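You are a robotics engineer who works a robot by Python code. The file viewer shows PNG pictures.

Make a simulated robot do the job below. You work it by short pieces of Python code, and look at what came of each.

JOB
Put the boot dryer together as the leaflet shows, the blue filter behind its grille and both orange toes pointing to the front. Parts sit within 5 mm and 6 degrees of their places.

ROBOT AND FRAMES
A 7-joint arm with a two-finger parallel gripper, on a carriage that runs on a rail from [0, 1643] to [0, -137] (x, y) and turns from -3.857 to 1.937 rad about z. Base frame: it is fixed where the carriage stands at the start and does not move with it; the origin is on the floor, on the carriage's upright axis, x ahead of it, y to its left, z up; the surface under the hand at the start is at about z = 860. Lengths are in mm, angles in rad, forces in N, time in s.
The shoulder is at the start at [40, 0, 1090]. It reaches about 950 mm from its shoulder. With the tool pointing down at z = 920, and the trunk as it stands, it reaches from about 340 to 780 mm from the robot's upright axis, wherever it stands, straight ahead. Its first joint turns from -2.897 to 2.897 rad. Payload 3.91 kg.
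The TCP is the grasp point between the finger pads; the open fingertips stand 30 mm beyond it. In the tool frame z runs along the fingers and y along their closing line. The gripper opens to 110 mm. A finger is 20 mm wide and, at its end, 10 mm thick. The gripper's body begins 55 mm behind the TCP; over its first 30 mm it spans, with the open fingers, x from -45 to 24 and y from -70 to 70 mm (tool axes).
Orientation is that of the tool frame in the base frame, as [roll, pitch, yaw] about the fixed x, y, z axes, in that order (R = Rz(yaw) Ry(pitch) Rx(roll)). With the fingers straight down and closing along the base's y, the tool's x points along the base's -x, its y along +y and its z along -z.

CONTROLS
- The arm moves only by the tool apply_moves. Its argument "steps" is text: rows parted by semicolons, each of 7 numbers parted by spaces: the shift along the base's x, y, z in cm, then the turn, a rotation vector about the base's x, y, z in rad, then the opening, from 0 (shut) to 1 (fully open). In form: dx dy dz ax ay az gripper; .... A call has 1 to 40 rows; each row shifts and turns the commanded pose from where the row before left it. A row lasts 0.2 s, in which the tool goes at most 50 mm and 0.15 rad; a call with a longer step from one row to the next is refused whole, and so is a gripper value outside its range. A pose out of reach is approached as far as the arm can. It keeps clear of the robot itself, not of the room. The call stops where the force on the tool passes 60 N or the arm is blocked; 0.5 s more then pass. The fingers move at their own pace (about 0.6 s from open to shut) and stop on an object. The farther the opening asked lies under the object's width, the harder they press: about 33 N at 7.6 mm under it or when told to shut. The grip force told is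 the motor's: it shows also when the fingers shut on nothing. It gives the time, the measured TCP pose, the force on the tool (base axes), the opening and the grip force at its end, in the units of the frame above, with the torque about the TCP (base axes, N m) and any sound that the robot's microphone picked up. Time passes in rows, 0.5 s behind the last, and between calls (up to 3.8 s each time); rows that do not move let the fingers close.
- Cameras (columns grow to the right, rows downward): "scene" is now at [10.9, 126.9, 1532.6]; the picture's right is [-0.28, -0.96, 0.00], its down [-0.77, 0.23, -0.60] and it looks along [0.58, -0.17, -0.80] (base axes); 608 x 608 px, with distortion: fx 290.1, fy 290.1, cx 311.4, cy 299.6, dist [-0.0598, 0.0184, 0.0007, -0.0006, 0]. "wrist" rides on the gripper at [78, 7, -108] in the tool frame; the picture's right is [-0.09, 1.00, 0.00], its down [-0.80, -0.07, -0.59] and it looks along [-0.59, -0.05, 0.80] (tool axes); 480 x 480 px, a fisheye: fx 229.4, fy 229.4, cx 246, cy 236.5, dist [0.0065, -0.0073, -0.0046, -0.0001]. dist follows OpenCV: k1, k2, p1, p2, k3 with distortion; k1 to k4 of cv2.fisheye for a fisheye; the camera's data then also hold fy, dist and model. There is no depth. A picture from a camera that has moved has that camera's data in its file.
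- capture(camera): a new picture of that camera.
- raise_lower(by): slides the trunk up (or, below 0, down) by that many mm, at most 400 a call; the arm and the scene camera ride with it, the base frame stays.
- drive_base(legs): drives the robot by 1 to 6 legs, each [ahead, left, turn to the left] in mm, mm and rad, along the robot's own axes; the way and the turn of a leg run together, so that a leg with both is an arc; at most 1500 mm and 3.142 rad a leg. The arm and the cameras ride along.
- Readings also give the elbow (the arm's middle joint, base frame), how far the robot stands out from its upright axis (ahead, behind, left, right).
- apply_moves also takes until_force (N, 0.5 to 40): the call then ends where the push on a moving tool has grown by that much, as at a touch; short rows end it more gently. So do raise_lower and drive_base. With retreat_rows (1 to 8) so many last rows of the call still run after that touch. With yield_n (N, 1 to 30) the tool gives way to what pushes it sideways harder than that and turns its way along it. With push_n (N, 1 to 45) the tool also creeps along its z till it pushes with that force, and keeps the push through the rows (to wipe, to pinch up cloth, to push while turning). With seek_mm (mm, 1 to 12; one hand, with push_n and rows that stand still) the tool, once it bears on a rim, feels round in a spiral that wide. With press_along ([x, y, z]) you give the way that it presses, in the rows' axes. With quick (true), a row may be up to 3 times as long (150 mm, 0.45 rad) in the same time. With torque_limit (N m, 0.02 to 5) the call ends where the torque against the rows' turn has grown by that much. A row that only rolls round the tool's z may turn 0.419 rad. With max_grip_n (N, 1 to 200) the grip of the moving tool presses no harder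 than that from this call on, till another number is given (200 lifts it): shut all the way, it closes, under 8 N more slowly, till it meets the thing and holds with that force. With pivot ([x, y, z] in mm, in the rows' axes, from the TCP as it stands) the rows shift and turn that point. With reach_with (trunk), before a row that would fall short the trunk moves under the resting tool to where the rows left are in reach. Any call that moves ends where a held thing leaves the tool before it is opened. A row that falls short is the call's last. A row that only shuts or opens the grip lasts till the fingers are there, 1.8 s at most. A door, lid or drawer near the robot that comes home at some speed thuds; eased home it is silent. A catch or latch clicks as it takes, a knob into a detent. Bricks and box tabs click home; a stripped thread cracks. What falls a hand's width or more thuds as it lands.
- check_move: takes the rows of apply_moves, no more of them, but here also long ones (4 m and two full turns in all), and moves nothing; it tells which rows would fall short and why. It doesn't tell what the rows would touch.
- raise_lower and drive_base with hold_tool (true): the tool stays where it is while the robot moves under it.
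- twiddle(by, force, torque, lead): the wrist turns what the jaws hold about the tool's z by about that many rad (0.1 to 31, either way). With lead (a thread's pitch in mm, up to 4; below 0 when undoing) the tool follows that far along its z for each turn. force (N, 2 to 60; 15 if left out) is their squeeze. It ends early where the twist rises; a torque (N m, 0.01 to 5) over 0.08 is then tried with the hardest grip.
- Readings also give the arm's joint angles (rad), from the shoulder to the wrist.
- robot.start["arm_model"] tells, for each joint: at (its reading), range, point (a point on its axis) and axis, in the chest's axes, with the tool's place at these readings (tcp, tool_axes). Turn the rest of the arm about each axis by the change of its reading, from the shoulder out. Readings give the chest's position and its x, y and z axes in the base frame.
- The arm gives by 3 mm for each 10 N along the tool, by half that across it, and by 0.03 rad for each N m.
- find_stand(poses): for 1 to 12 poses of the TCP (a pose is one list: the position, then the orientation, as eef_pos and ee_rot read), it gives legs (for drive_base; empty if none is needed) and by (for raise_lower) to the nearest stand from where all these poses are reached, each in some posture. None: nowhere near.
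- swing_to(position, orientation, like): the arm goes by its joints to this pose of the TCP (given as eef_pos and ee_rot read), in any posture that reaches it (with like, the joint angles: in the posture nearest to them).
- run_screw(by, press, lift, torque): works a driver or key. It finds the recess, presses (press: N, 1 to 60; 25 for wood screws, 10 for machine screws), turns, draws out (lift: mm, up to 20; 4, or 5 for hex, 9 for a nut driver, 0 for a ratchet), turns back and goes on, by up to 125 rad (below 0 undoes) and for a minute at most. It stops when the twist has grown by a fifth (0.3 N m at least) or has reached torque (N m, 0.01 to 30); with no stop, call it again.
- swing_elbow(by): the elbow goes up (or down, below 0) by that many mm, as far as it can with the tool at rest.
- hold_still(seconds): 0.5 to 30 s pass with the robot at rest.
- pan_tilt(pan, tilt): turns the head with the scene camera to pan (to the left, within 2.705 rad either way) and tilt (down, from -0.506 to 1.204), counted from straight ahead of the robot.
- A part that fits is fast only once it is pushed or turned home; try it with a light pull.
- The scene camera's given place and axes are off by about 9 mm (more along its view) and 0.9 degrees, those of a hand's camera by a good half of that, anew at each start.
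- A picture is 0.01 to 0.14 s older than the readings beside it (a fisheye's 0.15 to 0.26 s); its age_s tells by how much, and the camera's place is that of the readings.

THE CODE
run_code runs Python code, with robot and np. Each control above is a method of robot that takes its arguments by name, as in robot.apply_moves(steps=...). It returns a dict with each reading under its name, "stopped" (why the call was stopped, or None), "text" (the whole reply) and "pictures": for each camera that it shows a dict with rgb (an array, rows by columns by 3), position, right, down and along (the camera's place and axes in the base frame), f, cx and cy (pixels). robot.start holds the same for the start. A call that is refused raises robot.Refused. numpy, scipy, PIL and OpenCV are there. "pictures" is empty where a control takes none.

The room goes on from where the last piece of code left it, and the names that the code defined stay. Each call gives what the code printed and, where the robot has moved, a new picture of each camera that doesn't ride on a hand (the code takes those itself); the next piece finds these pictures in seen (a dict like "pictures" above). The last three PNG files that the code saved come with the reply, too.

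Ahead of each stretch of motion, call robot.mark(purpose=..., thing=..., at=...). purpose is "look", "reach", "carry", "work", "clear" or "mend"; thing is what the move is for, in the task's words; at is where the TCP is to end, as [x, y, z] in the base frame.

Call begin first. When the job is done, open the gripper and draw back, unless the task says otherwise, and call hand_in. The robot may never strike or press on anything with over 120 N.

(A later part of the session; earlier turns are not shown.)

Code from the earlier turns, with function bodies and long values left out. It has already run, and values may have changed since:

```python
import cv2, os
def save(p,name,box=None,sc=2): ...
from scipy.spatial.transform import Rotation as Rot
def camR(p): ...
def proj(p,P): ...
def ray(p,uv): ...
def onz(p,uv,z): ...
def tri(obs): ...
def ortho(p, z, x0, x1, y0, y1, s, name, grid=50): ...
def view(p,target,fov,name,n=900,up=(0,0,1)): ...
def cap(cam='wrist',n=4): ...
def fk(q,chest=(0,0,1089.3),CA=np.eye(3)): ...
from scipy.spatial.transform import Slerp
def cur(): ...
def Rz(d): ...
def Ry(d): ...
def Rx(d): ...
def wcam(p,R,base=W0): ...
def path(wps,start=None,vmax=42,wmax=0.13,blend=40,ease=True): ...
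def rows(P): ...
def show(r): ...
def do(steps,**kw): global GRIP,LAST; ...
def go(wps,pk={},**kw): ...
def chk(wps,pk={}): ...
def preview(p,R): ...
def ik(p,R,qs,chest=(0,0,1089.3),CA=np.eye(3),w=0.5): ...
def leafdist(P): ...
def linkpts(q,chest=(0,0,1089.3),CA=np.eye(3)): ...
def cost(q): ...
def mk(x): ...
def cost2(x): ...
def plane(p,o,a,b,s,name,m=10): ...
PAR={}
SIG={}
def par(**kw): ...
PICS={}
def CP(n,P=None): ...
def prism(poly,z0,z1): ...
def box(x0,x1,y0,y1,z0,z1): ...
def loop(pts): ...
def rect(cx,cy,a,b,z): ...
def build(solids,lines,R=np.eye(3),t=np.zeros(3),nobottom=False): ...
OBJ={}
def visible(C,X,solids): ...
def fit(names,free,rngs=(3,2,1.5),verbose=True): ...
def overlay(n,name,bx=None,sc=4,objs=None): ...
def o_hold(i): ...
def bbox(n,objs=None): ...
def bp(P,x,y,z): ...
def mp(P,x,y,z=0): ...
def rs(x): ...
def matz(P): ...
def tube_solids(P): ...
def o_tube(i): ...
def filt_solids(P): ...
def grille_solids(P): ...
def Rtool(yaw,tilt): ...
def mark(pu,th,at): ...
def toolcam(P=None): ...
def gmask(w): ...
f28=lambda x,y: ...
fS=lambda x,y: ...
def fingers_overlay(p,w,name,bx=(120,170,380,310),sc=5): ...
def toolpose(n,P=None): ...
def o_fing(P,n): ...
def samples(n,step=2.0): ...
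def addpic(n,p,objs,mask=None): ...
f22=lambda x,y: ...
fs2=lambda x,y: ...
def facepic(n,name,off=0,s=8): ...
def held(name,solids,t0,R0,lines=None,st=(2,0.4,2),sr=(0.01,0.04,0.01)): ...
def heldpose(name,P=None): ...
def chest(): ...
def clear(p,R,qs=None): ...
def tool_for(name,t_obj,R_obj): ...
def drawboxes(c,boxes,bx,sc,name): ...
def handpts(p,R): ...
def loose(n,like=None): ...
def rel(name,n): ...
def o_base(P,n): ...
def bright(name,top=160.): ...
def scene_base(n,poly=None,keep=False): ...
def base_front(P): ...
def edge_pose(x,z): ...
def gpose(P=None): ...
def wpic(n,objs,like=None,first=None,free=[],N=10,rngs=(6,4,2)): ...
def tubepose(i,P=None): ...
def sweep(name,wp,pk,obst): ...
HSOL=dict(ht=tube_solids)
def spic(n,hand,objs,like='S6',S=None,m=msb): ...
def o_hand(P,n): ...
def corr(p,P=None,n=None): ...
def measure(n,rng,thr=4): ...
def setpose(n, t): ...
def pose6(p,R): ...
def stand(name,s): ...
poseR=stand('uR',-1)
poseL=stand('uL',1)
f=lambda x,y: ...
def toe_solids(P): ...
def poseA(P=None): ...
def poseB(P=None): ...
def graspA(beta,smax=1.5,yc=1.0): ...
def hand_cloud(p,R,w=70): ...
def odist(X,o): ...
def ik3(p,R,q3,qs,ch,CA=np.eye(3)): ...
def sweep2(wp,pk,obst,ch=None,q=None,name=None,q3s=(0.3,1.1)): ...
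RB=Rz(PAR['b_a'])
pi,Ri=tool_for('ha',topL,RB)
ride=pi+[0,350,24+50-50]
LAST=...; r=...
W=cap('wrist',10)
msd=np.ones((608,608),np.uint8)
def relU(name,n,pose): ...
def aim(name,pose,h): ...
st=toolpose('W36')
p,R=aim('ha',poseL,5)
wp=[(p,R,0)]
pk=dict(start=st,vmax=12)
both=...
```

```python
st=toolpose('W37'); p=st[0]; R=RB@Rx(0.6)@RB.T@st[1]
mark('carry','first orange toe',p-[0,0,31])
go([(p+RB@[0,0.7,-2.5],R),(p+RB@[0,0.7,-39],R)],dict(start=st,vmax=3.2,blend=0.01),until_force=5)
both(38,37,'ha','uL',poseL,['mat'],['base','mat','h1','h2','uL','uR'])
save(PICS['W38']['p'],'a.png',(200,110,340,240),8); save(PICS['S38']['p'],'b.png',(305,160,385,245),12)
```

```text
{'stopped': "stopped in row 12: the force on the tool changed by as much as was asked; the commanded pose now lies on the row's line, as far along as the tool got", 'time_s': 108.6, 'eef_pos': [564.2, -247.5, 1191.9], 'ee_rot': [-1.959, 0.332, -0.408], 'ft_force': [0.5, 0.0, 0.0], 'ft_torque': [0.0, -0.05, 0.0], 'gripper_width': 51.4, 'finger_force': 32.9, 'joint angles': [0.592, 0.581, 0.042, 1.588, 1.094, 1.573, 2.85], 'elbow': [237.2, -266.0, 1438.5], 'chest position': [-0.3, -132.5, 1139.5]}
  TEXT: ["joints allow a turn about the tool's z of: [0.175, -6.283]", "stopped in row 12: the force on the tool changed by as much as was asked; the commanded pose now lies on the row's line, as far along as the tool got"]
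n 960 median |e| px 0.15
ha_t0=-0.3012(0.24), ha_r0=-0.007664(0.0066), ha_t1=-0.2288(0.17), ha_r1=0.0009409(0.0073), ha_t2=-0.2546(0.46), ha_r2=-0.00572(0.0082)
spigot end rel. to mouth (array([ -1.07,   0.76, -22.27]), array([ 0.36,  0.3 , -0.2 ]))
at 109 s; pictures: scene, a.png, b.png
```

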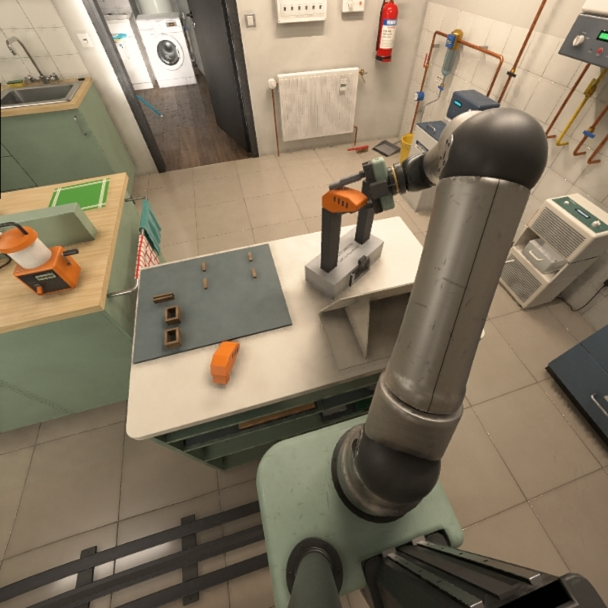

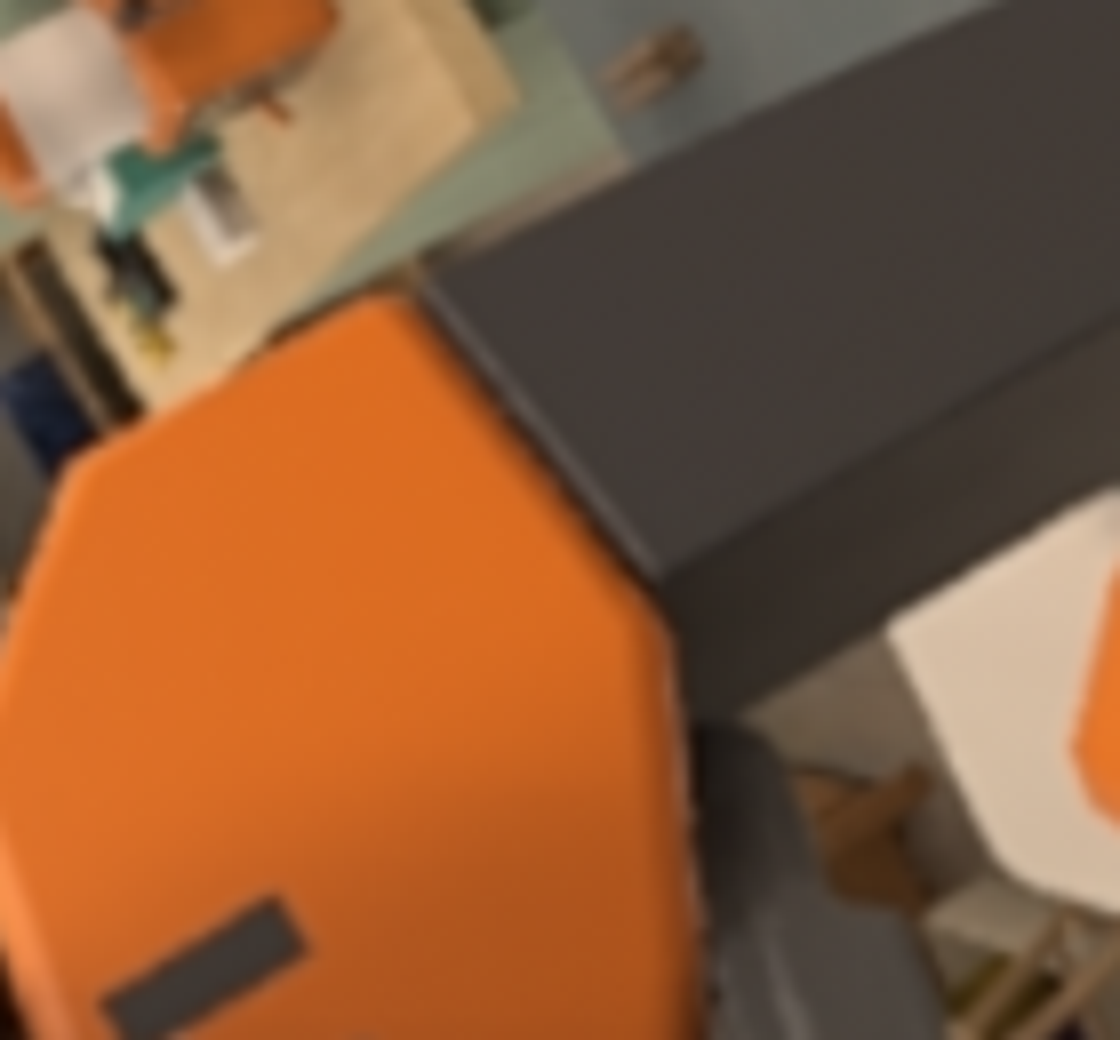

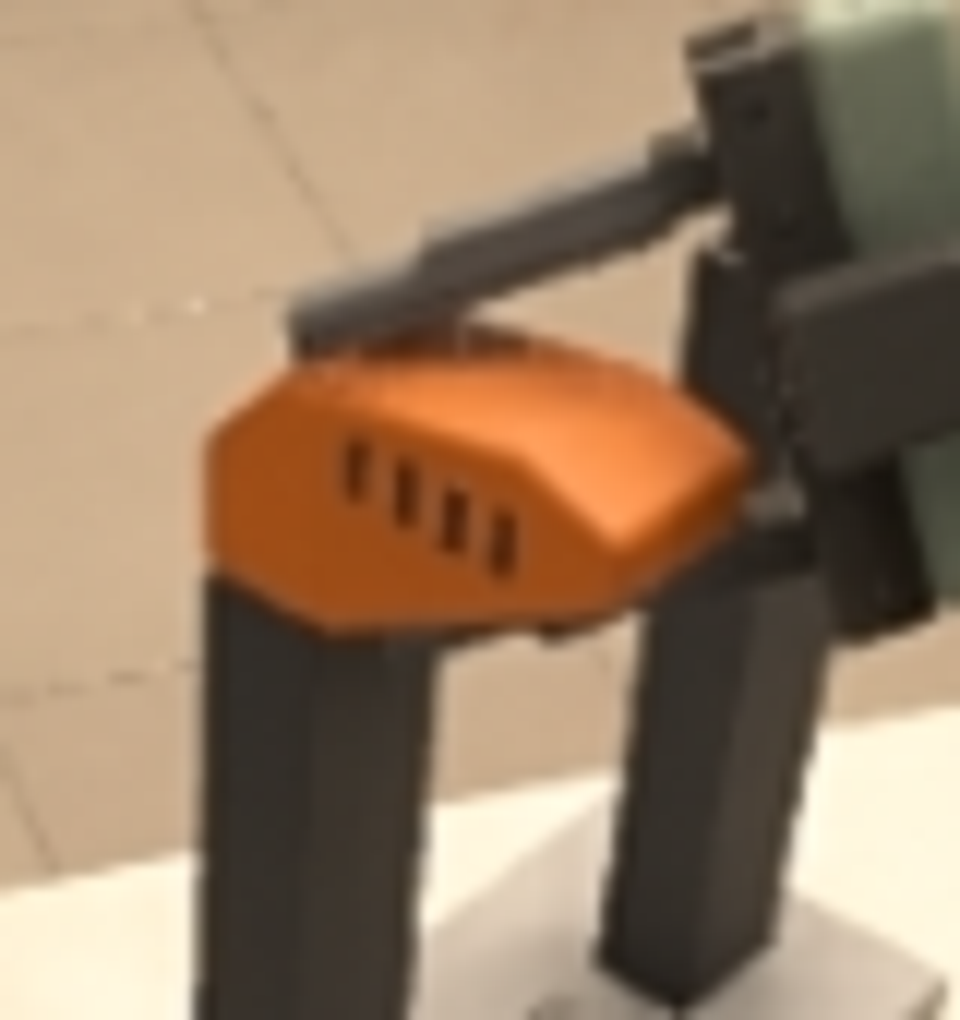

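```python
mark('work','first orange toe',toolpose('W38')[0]-[0,0,2])
do(['0 0 -0.25 0 0 0 0']*5,until_force=12)
both(39,38,'ha','uL',poseL,['mat'],['base','mat','h1','h2','uL','uR'])
save(PICS['W39']['p'],'a.png',(200,110,340,240),8)
```

```text
{'stopped': "stopped in row 4: the force on the tool changed by as much as was asked; the commanded pose now lies on the row's line, as far along as the tool got", 'time_s': 109.9, 'eef_pos': [564.0, -247.8, 1191.6], 'ee_rot': [-1.948, 0.33, -0.403], 'ft_force': [0.9, 0.3, 2.1], 'ft_torque': [0.07, -0.13, 0.03], 'gripper_width': 51.4, 'finger_force': 32.7, 'joint angles': [0.593, 0.585, 0.044, 1.588, 1.1, 1.578, 2.845], 'elbow': [239.6, -269.2, 1434.1], 'chest position': [-0.3, -132.5, 1139.4]}
  TEXT: ["joints allow a turn about the tool's z of: [0.175, -6.283]", "stopped in row 4: the force on the tool changed by as much as was asked; the commanded pose now lies on the row's line, as far along as the tool got"]
n 952 median |e| px 0.14
ha_t0=-0.1725(0.25), ha_r0=-0.008381(0.0065), ha_t1=-0.2367(0.17), ha_r1=0.003568(0.0074), ha_t2=-0.3429(0.5), ha_r2=-0.01023(0.0081)
spigot end rel. to mouth (array([ -0.33,  -0.15, -23.07]), array([ 0.65, -0.13, -0.18]))
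at 110 s; pictures: scene, a.png
```

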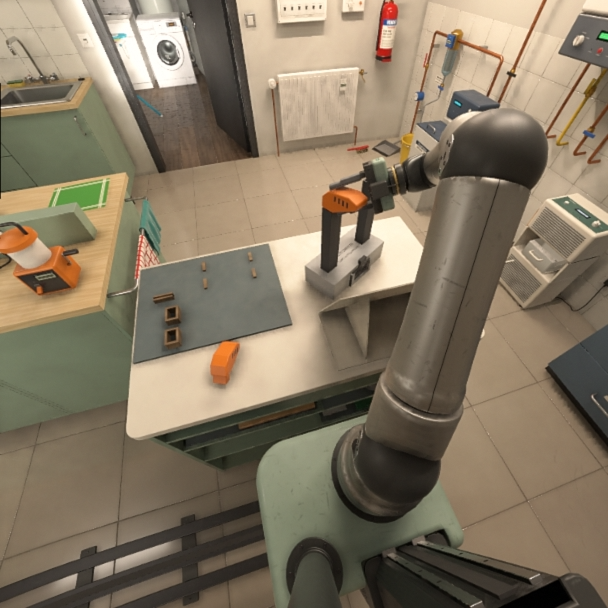

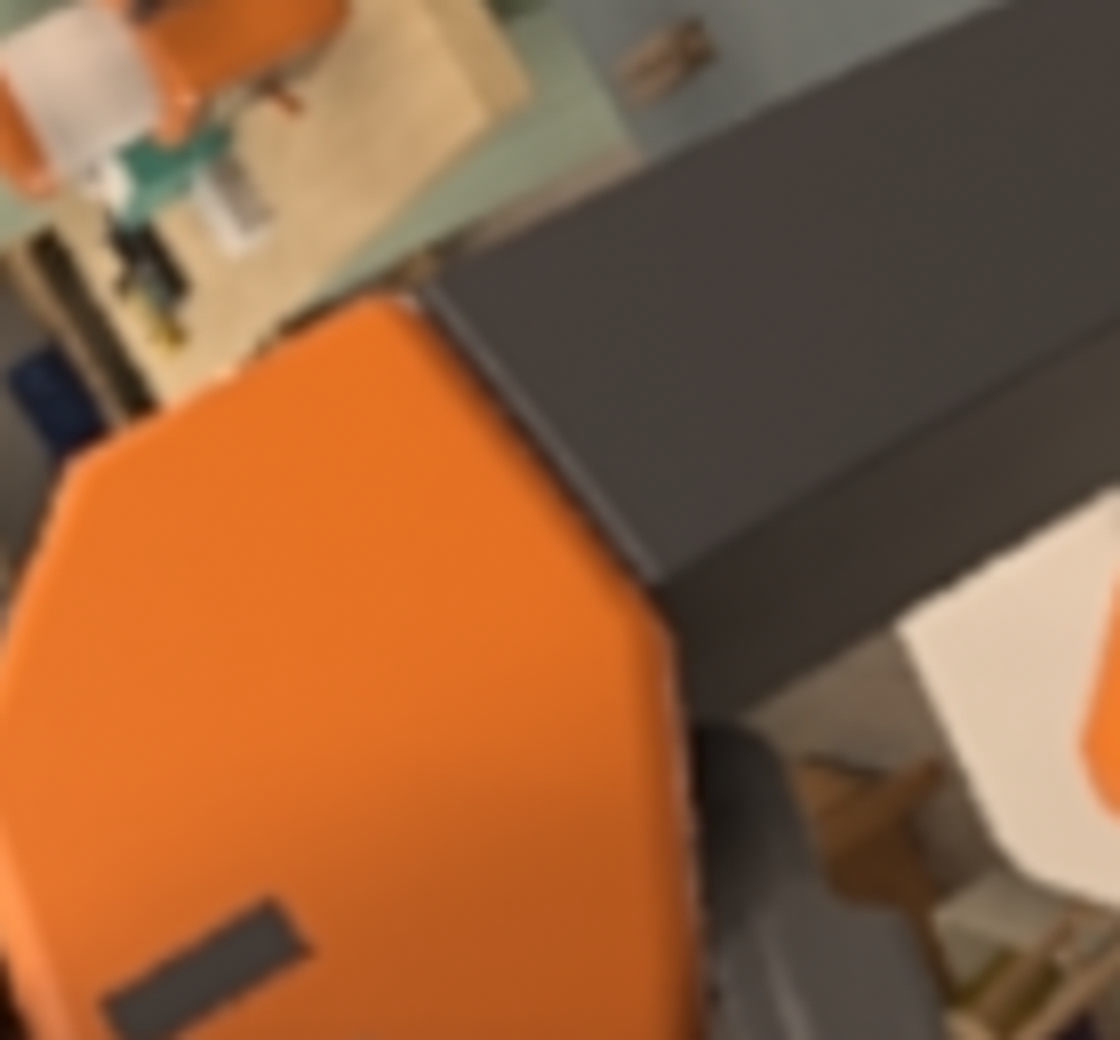

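```python
mark('clear','first orange toe',toolpose('W39')[0])
do('0 0 0 0 0 0 0.76')
def mount(name,pose):
    par(**{name+'_x':(0,1.5),name+'_y':(0,1.5),name+'_z':(0.5,2),name+'_a':(0,2),name+'_rx':(0,2),name+'_ry':(0,3)})
    def f(P=None):
        P=P or PAR; t,R=pose(P)
        return t+R@[P[name+'_x'],P[name+'_y'],P['t_L']+P[name+'_z']],R@Rz(P[name+'_a'])@Ry(P[name+'_ry'])@Rx(P[name+'_rx'])
    OBJ[name]=lambda P,n: build(toe_solids(P)[:1],[],*f(P)[::-1]); return f
poseML=mount('mL',poseL); poseMR=mount('mR',poseR)
wpic('W40',['uL','mat','mL'],'W39',free=['mL_']); overlay('W40','a.png',(170,100,370,300),5.5)
al=np.radians(20); zt=np.array([np.sin(al),0,-np.cos(al)]); xt=np.array([np.cos(al),0,np.sin(al)]); gRB=np.array([xt,np.cross(zt,xt),zt]).T; gtB=np.array([-13,0,39.])
PAR['B_r']=0; SIG['B_r']=0.2
tB,RBt=poseB(); pg=tB+RBt@gtB; Rg=RBt@gRB; print(pg,Rg[:,2])
pre=pg+[0,0,62]-15*Rg[:,2]
st=toolpose('W40'); dT=RB@[0.878,0,-0.479]; back=st[0]-135*dT
sl=Slerp([0,1],Rot.from_matrix([st[1],Rg]))
wp=[(back,None,0.76),(np.array([405,-60,1240]),sl(0.3).as_matrix(),0.7),(np.array([400,90,1120]),sl(0.7).as_matrix(),0.62),(pre,Rg,0.6)]; pk=dict(start=st,vmax=38,wmax=0.13,blend=50)
q=sweep2(wp+[(pg,)],pk,['mL','uL','uR','B'],q3s=(0,0.6)); print(q.round(2)); r=chk(wp+[(pg,)],pk)
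```

```text
{'stopped': None, 'time_s': 110.4, 'eef_pos': [563.7, -248.3, 1189.4], 'ee_rot': [-1.957, 0.339, -0.415], 'ft_force': [0.7, -0.3, -0.2], 'ft_torque': [0.01, 0.0, -0.02], 'gripper_width': 83.6, 'finger_force': 0.1, 'joint angles': [0.592, 0.581, 0.04, 1.593, 1.098, 1.569, 2.855], 'elbow': [239.9, -263.9, 1437.8], 'chest position': [-0.3, -132.5, 1139.5]}
  TEXT: ['mean force: [0.12, 0.08, 0.58]', "joints allow a turn about the tool's z of: [0.175, -6.283]"]
n 415 median |e| px 0.31
mL_x=-1.596(0.39), mL_y=-0.5884(0.67), mL_z=1.426(0.34), mL_a=-0.6377(1.3), mL_rx=-0.1137(0.98), mL_ry=-1.611(0.25)
[390.06398331 128.16810414 906.55644023] [-0.78964431  0.33230927 -0.51578329]
['zmin', 'mL', 'uL', 'uR', 'B', 'leaf', 'linkleaf', 'ikerr', 'q7']
[[1129 1138 1156 1173 1186 1192 1191 1189 1186 1182 1175 1165 1152 1137 1121 1108 1095 1084 1073 1064 1053 1040 1026 1012  999  984  963  936  901  883]
 [  15   14   14   19   40   44   40   41   35   30   33   29   20    5    2   18   33   47   62   78   91  103  112  123  135  148  161  171  177  180]
 [   9   25   58   90  110  113  101   87   84   86   74   65   68   54   41   21   32   46   61   76   90  100  110  120  132  145  158  168  174  177]
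 [  36   50   78  110  129  128  110   97  110  135  130  125  144  158  171  186  202  216  230  245  259  269  278  289  300  313  326  336  342  345]
 [ 328  330  336  341  342  337  326  315  304  288  274  262  250  238  226  215  203  190  176  166  153  137  118   99   80   60   41   14   12   12]
 [ 149  141  128  119  114  108   99   91   84   79   75   75   80   89  101  110  113  113  117  127  136  143  148  153  160  168  176  178  174  172]
 [ 217  217  214  207  203  198  190  183  176  171  166  161  156  152  152  156  164  175  188  194  199  203  195  186  178  171  165  153  135  125]
 [   0    0    0    0    0    0    0    0    0    0    0    0    0    0    0    0    0    0    0    0    0    0    0    0    0    0    0    0    0    0]
 [ 286  285  284  284  280  273  262  251  240  230  219  209  197  186  175  165  156  147  139  131  123  115  106   98   90   82   74   69   66   65]]
[-0.    1.09  0.5   1.63  0.27  1.27  0.65]
29 rows
every row is in reach
at 111 s; pictures: scene, a.png
```

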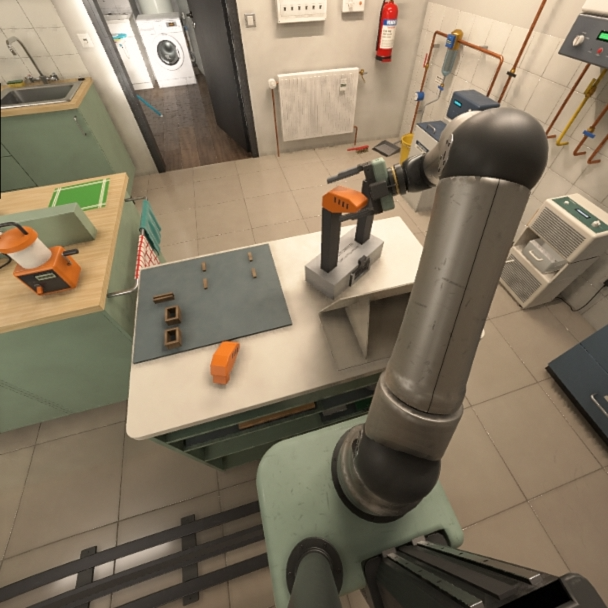

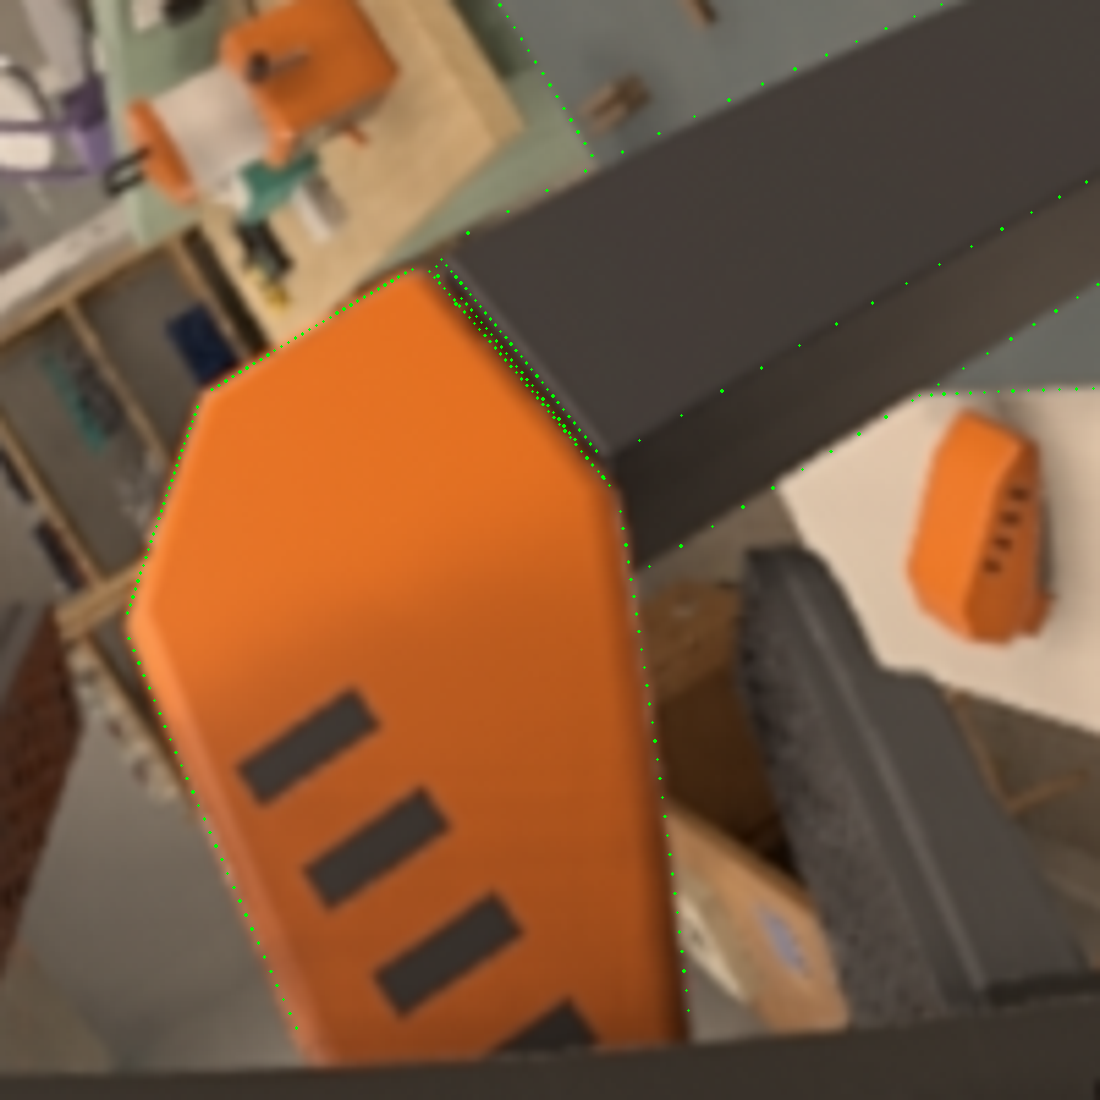

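```python
wp=[(st[0]-145*dT,None,0.76),(np.array([400,-80,1310]),sl(0.3).as_matrix(),0.7),(np.array([390,125,1200]),sl(0.62).as_matrix(),0.62),(pre,Rg,0.6)]; pk=dict(start=st,vmax=40,wmax=0.13,blend=55)
q=sweep2(wp+[(pg,)],pk,['mL','uL','uR','B'],q3s=(0,0.6)); r=chk(wp+[(pg,)],pk)
def linkclear(wp,pk,obst,q3s=(-0.2,0.3,0.8)):
    q=np.array(LAST['joint angles']); ch=chest()[0]; out=[]
    for p,R,g in path(wp,**pk):
        R=R.as_matrix(); q,e=ik(p,R,q,ch,w=2)
        out.append([min(odist(linkpts(ik3(p,R,q3,q,ch)[0],ch),o) for o in obst) for q3 in q3s])
    print(np.array(out).round().astype(int).T)
linkclear(wp+[(pg,)],pk,['mL','uL','uR'])
```

```text
['zmin', 'mL', 'uL', 'uR', 'B', 'leaf', 'linkleaf', 'ikerr', 'q7']
[[1129 1139 1158 1177 1193 1205 1214 1222 1229 1233 1233 1226 1211 1193 1176 1161 1147 1132 1115 1094 1073 1053 1034 1015  996  970  940  902  883]
 [  15   14   14   25   48   52   45   52   50   43   49   67   59   38   34   62   88  109  123  128  130  134  140  147  155  163  171  177  180]
 [   9   27   61   96  117  121  109   95   96   96   90   90   95   85   72   61   86  108  121  126  128  132  137  144  152  160  168  174  177]
 [  36   51   82  116  135  136  122  117  129  145  143  133  153  177  203  230  256  278  290  295  297  300  306  312  320  328  336  342  345]
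 [ 328  330  336  342  346  346  343  341  333  328  323  314  299  282  266  250  236  221  206  190  171  148  123   98   73   48   18   12   12]
 [ 149  141  127  118  116  117  116  116  118  120  122  120  119  125  141  157  170  175  175  173  171  171  172  174  176  179  179  174  172]
 [ 217  217  213  207  205  206  206  208  210  213  215  212  203  195  194  201  214  221  225  225  220  208  196  186  176  168  155  136  125]
 [   0    0    0    0    0    0    0    0    0    0    0    0    0    0    0    0    0    0    0    0    0    0    0    0    0    0    0    0    0]
 [ 286  285  284  283  280  274  264  255  246  237  228  217  205  193  182  171  161  152  143  132  122  111  102   92   83   74   67   64   62]]
28 rows
every row is in reach
[[ 78  78  90 125 148 153 143 139 136 133 128 116  97  79  84 109 135 159 175 182 187 192 199 207 215 224 232 238 240]
 [ 78  78  90 125 148 153 143 139 136 133 128 116  97  79  84 109 135 159 175 182 187 192 199 204 208 212 215 215 215]
 [ 78  78  90 125 148 153 143 139 136 133 128 116  97  79  84 109 135 147 147 146 136 132 130 128 125 124 122 116 113]]
at 111 s; pictures: scene
```

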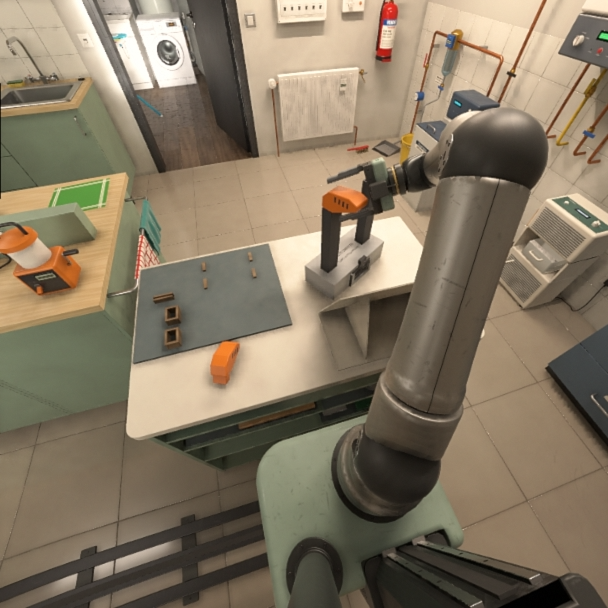

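```python
wp[2]=(np.array([388,130,1222]),sl(0.62).as_matrix(),0.62)
if 'every row' in chk(wp+[(pg,)],pk)['text']:
    mark('reach','second orange toe',pg)
    go(wp,pk)
    addpic('W41',cap('wrist',10),['mat','B','fing'],gmask(LAST['gripper_width'])); loose('W41')
    for i in range(3): SIG[f'W41_r{i}']=0.003
    fit(['W41'],['W41_'],(8,5,3,2)); print(toolpose('W41')[0]-pre)
    overlay('W41','a.png',(0,0,480,340),2.8)
    clear(pg,Rg); save(cap('scene',6),'b.png',(295,160,405,300),7)
```

```text
28 rows
every row is in reach
{'stopped': None, 'time_s': 116.4, 'eef_pos': [399.1, 125.7, 977.0], 'ee_rot': [3.132, -1.026, 2.753], 'ft_force': [1.1, -0.5, 0.1], 'ft_torque': [-0.06, 0.05, 0.0], 'gripper_width': 65.7, 'finger_force': 0.0, 'joint angles': [-0.012, 0.941, 0.482, 1.651, 0.333, 1.379, 0.66], 'elbow': [365.1, -107.7, 1335.4], 'chest position': [-0.4, -132.5, 1139.7]}
  TEXT: ["joints allow a turn about the tool's z of: [2.793, -4.712]"]
n 234 median |e| px 0.27

[-1.97007879  2.03923202 -0.49462145]
q [-0.04  1.07  0.45  1.63  0.31  1.28  0.61] err 0.0 link axis-leaflet 142 hand-leaflet 172
at 116 s; pictures: scene, a.png, b.png
```

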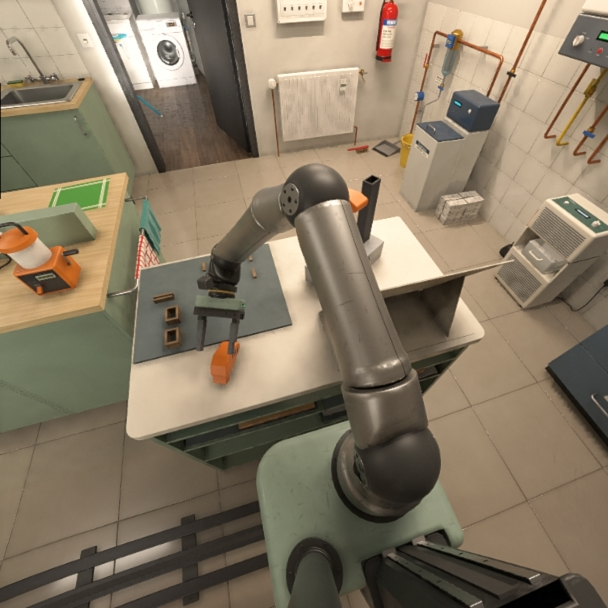

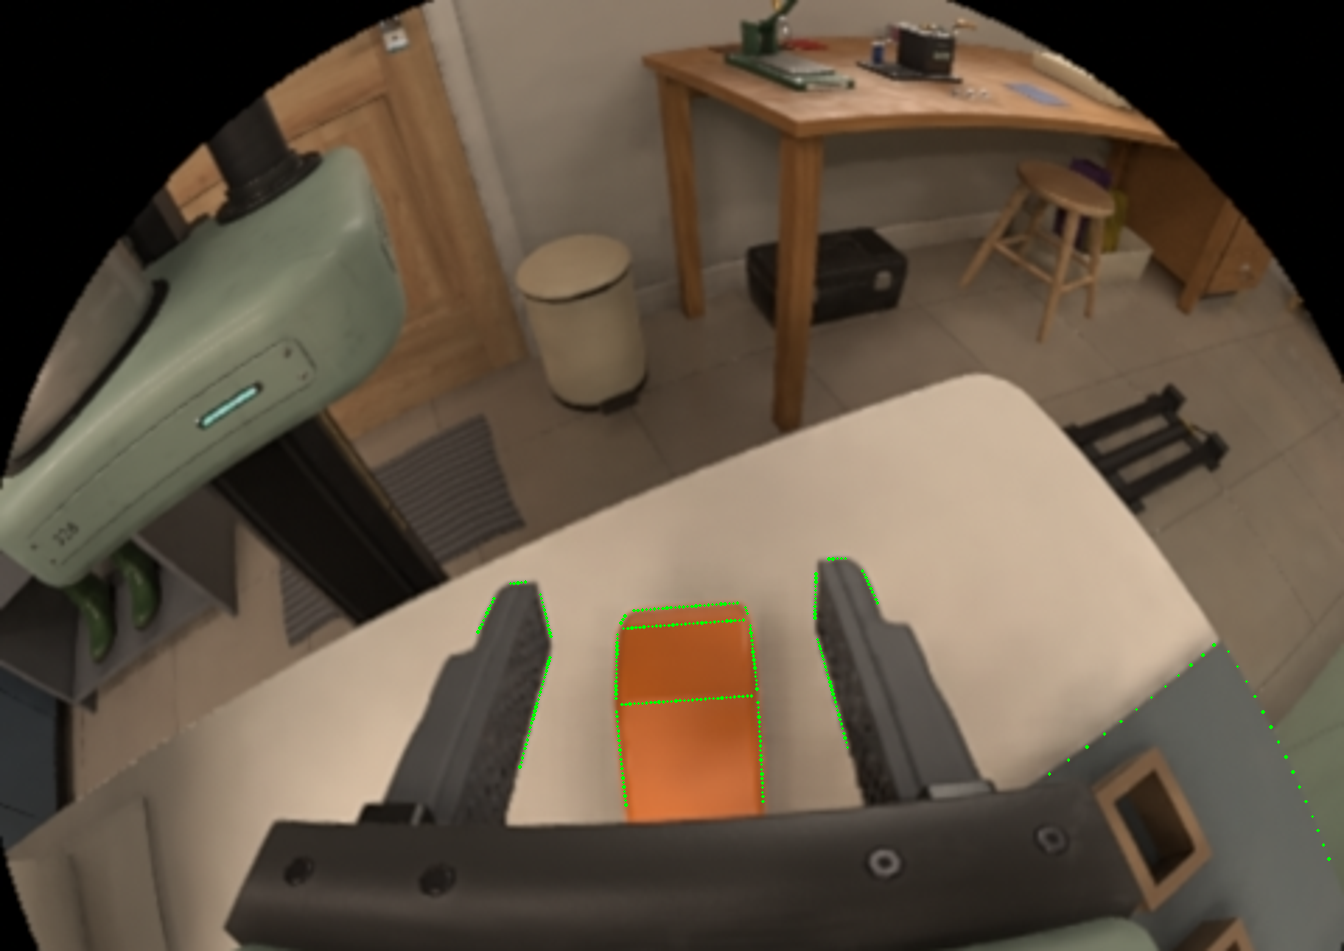

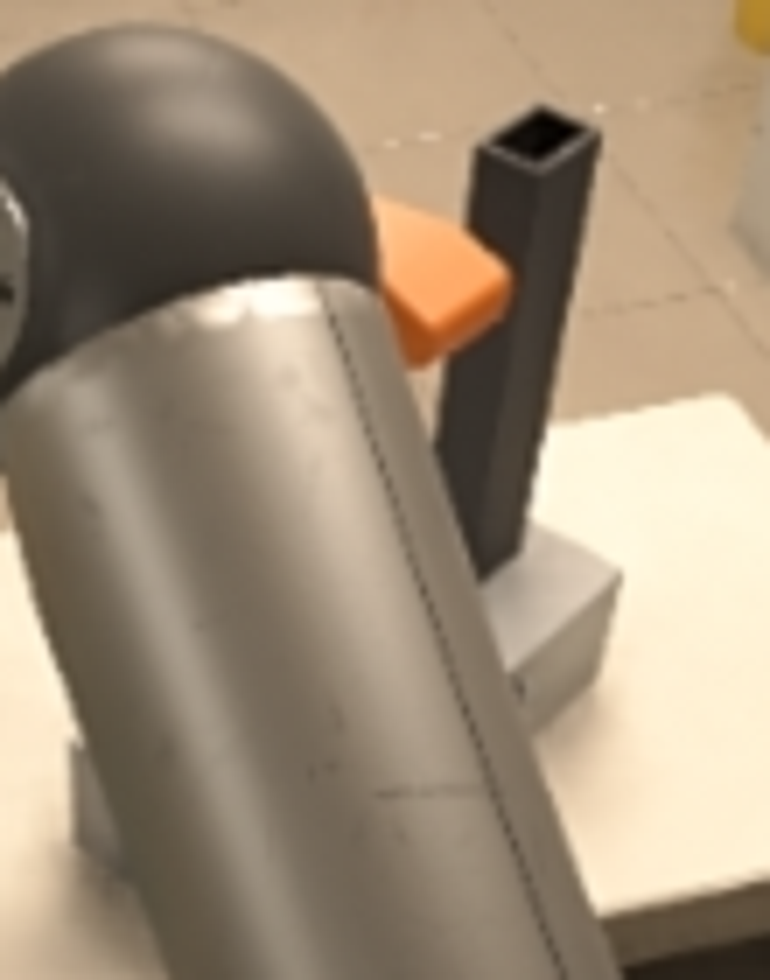

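```python
al=np.radians(11); zt=np.array([np.sin(al),0,-np.cos(al)]); xt=np.array([np.cos(al),0,np.sin(al)]); gRB=np.array([xt,np.cross(zt,xt),zt]).T; gtB=np.array([-5,0,39.])
pg=tB+RBt@gtB; Rg=RBt@gRB; st=toolpose('W41'); wp=[(pg,Rg,0.58)]; pk=dict(start=st,vmax=20)
sweep2(wp,pk,['B'],q3s=(0.3,0.7))
mark('reach','second orange toe',pg)
go(wp,pk)
addpic('W42',cap('wrist',10),['mat','B','fing'],gmask(LAST['gripper_width'])); loose('W42','W41')
for i in range(3): SIG[f'W42_r{i}']=0.003
fit(['W42'],['W42_'],(6,4,2)); print(Rg.T@(toolpose('W42')[0]-pg))
overlay('W42','a.png',(130,130,370,310),5.6)
held('hb',toe_solids,-gRB.T@gtB,gRB.T,st=(2,1,2),sr=(0.015,0.03,0.015)); HSOL['hb']=toe_solids
st=toolpose('W42'); p,R=aim('hb',poseR,16); sl=Slerp([0,1],Rot.from_matrix([st[1],R])); print(p)
wp=[(st[0]+[0,0,70],None,0),(np.array([470,30,1290]),sl(0.5).as_matrix(),0),(np.array([610,-290,1318]),sl(0.93).as_matrix(),0),(p+[0,0,45],R,0),(p,R,0)]; pk=dict(start=st,vmax=38,wmax=0.13,blend=55)
q=sweep2(wp,pk,['mL','uL','uR'],name='hb',q3s=(0.3,0.8)); print(q.round(2)); r=chk(wp+[(p-[0,0,45],)],pk); linkclear(wp,pk,['mL','uL','uR'])
```

```text
['zmin', 'B', 'leaf', 'linkleaf', 'ikerr', 'q7']
[[951 943 926 910 893 885]
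 [ 30  22  11  11  11  11]
 [182 181 180 178 178 177]
 [153 151 148 145 141 139]
 [  0   0   0   0   0   0]
 [ 66  65  65  64  64  64]]
{'stopped': None, 'time_s': 117.8, 'eef_pos': [384.3, 130.2, 914.5], 'ee_rot': [-3.135, -0.879, 2.741], 'ft_force': [-1.1, 0.1, 0.4], 'ft_torque': [0.03, 0.0, 0.01], 'gripper_width': 65.7, 'finger_force': 0.1, 'joint angles': [-0.063, 0.977, 0.449, 1.724, 0.269, 1.147, 0.651], 'elbow': [373.9, -97.1, 1320.7], 'chest position': [-0.4, -132.5, 1139.7]}
  TEXT: ["joints allow a turn about the tool's z of: [2.793, -4.712]"]
n 295 median |e| px 0.30

[ 0.27766031  0.71195344 -1.04342469]
[ 669.7539621  -372.35290087 1232.6501372 ]
['zmin', 'mL', 'uL', 'uR', 'leaf', 'linkleaf', 'ikerr', 'q7']
[[ 859  878  916  951  984 1018 1051 1085 1118 1152 1185 1211 1226 1230 1233 1236 1239 1242 1245 1248 1249 1243 1232 1217 1188 1169]
 [ 200  200  198  186  168  152  136  123  128  139  148  135  123  111   82   67   61   40   42   45   44   45   66   93   86   79]
 [ 197  197  196  184  165  150  134  134  148  162  152  150  148  119  112  104   86   89   92   96   96   91   82  100  105  105]
 [ 365  365  364  352  334  318  302  290  278  269  273  273  262  227  203  181  176  153  136  119   96   90   79   64   35   16]
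 [ 178  180  184  180  172  167  167  169  177  191  198  207  211  211  216  223  229  242  255  266  276  284  292  300  291  281]
 [ 126  138  163  185  208  228  246  260  271  278  282  284  285  285  285  284  283  281  277  273  264  253  236  212  210  214]
 [   0    0    0    0    0    0    0    0    0    0    0    0    0    0    0    0    0    0    0    0    0    0    0    0    0    0]
 [  65   66   69   75   83   92  102  113  124  137  150  161  169  173  177  182  187  192  197  202  207  211  214  217  216  215]]
[ 0.38  0.77 -0.08  0.77  0.22  1.49  2.15]
27 rows
every row is in reach
[[260 260 258 247 229 212 198 185 175 171 181 185 203 209 214 218 222 226 230 234 235 230 216 201 176 158]
 [229 232 237 235 228 212 198 185 175 171 181 185 203 209 214 218 222 226 230 234 235 230 219 205 176 158]
 [124 129 140 150 160 165 173 178 175 171 181 185 203 209 214 218 222 226 230 234 235 230 219 205 176 158]]
at 118 s; pictures: scene, a.png
```

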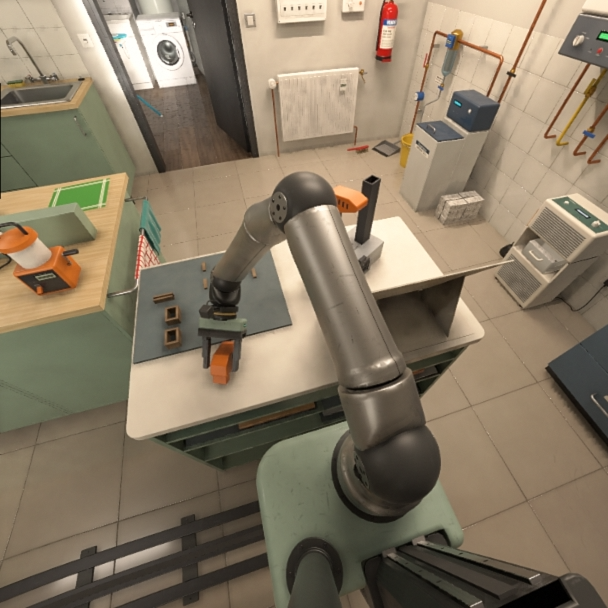

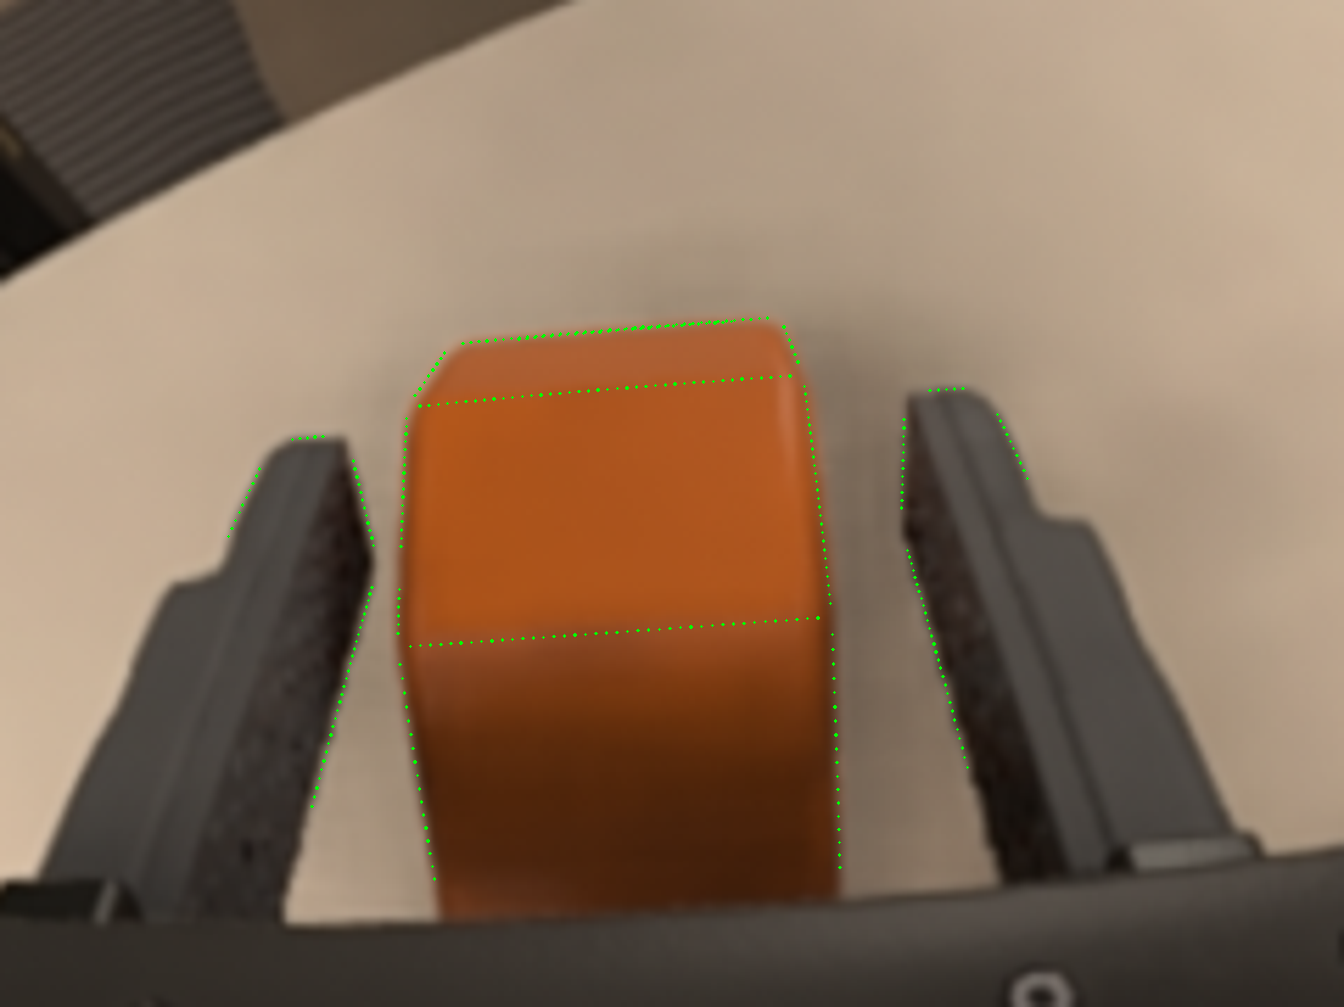

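```python
r=do('0 0 0 0 0 0 0')
if 38<r['gripper_width']<46:
    mark('carry','second orange toe',p-[0,0,40])
    go(wp,pk)
    msd=np.ones((608,608),np.uint8); cv2.fillPoly(msd,[np.array([[405,100],[608,100],[608,608],[310,608],[316,308],[345,286],[385,278]])],0)
    both(43,42,'hb','uR',poseR,['base','uL','mL'],['base','mat','h1','h2','uL','uR','mL'])
    overlay('W43','a.png',(100,30,480,300),3.7); overlay('W43','b.png',(195,155,295,225),13); overlay('S43','c.png',(310,125,420,225),10)
```

```text
{'stopped': None, 'time_s': 118.7, 'eef_pos': [384.2, 130.3, 914.4], 'ee_rot': [-3.136, -0.88, 2.742], 'ft_force': [-0.4, 0.5, 0.6], 'ft_torque': [0.03, -0.02, -0.01], 'gripper_width': 43.1, 'finger_force': 32.9, 'joint angles': [-0.063, 0.977, 0.45, 1.726, 0.269, 1.145, 0.651], 'elbow': [373.9, -97.1, 1320.7], 'chest position': [-0.3, -132.4, 1139.7]}
  TEXT: ['mean force: [0.03, 0.02, 0.34]', "joints allow a turn about the tool's z of: [2.793, -4.712]"]
{'stopped': None, 'time_s': 124.2, 'eef_pos': [667.9, -372.0, 1232.7], 'ee_rot': [-3.134, -0.191, 0.551], 'ft_force': [0.1, -0.1, -0.1], 'ft_torque': [0.01, 0.01, 0.01], 'gripper_width': 43.1, 'finger_force': 33.2, 'joint angles': [0.372, 0.771, -0.098, 0.773, 0.234, 1.501, 2.143], 'elbow': [309.6, -244.0, 1386.0], 'chest position': [-0.4, -132.5, 1139.3]}
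  TEXT: ["joints allow a turn about the tool's z of: [0.873, -5.411]"]
n 1333 median |e| px 0.23
hb_t0=-1.225(0.18), hb_r0=-0.009331(0.0086), hb_t1=0.2248(0.21), hb_r1=-0.003677(0.0045), hb_t2=2.841(0.37), hb_r2=0.003095(0.0079)
spigot end rel. to mouth (array([-1.34, -0.19, 14.  ]), array([0.01, 0.1 , 0.01]))
at 124 s; pictures: scene, a.png, b.png, c.png
```

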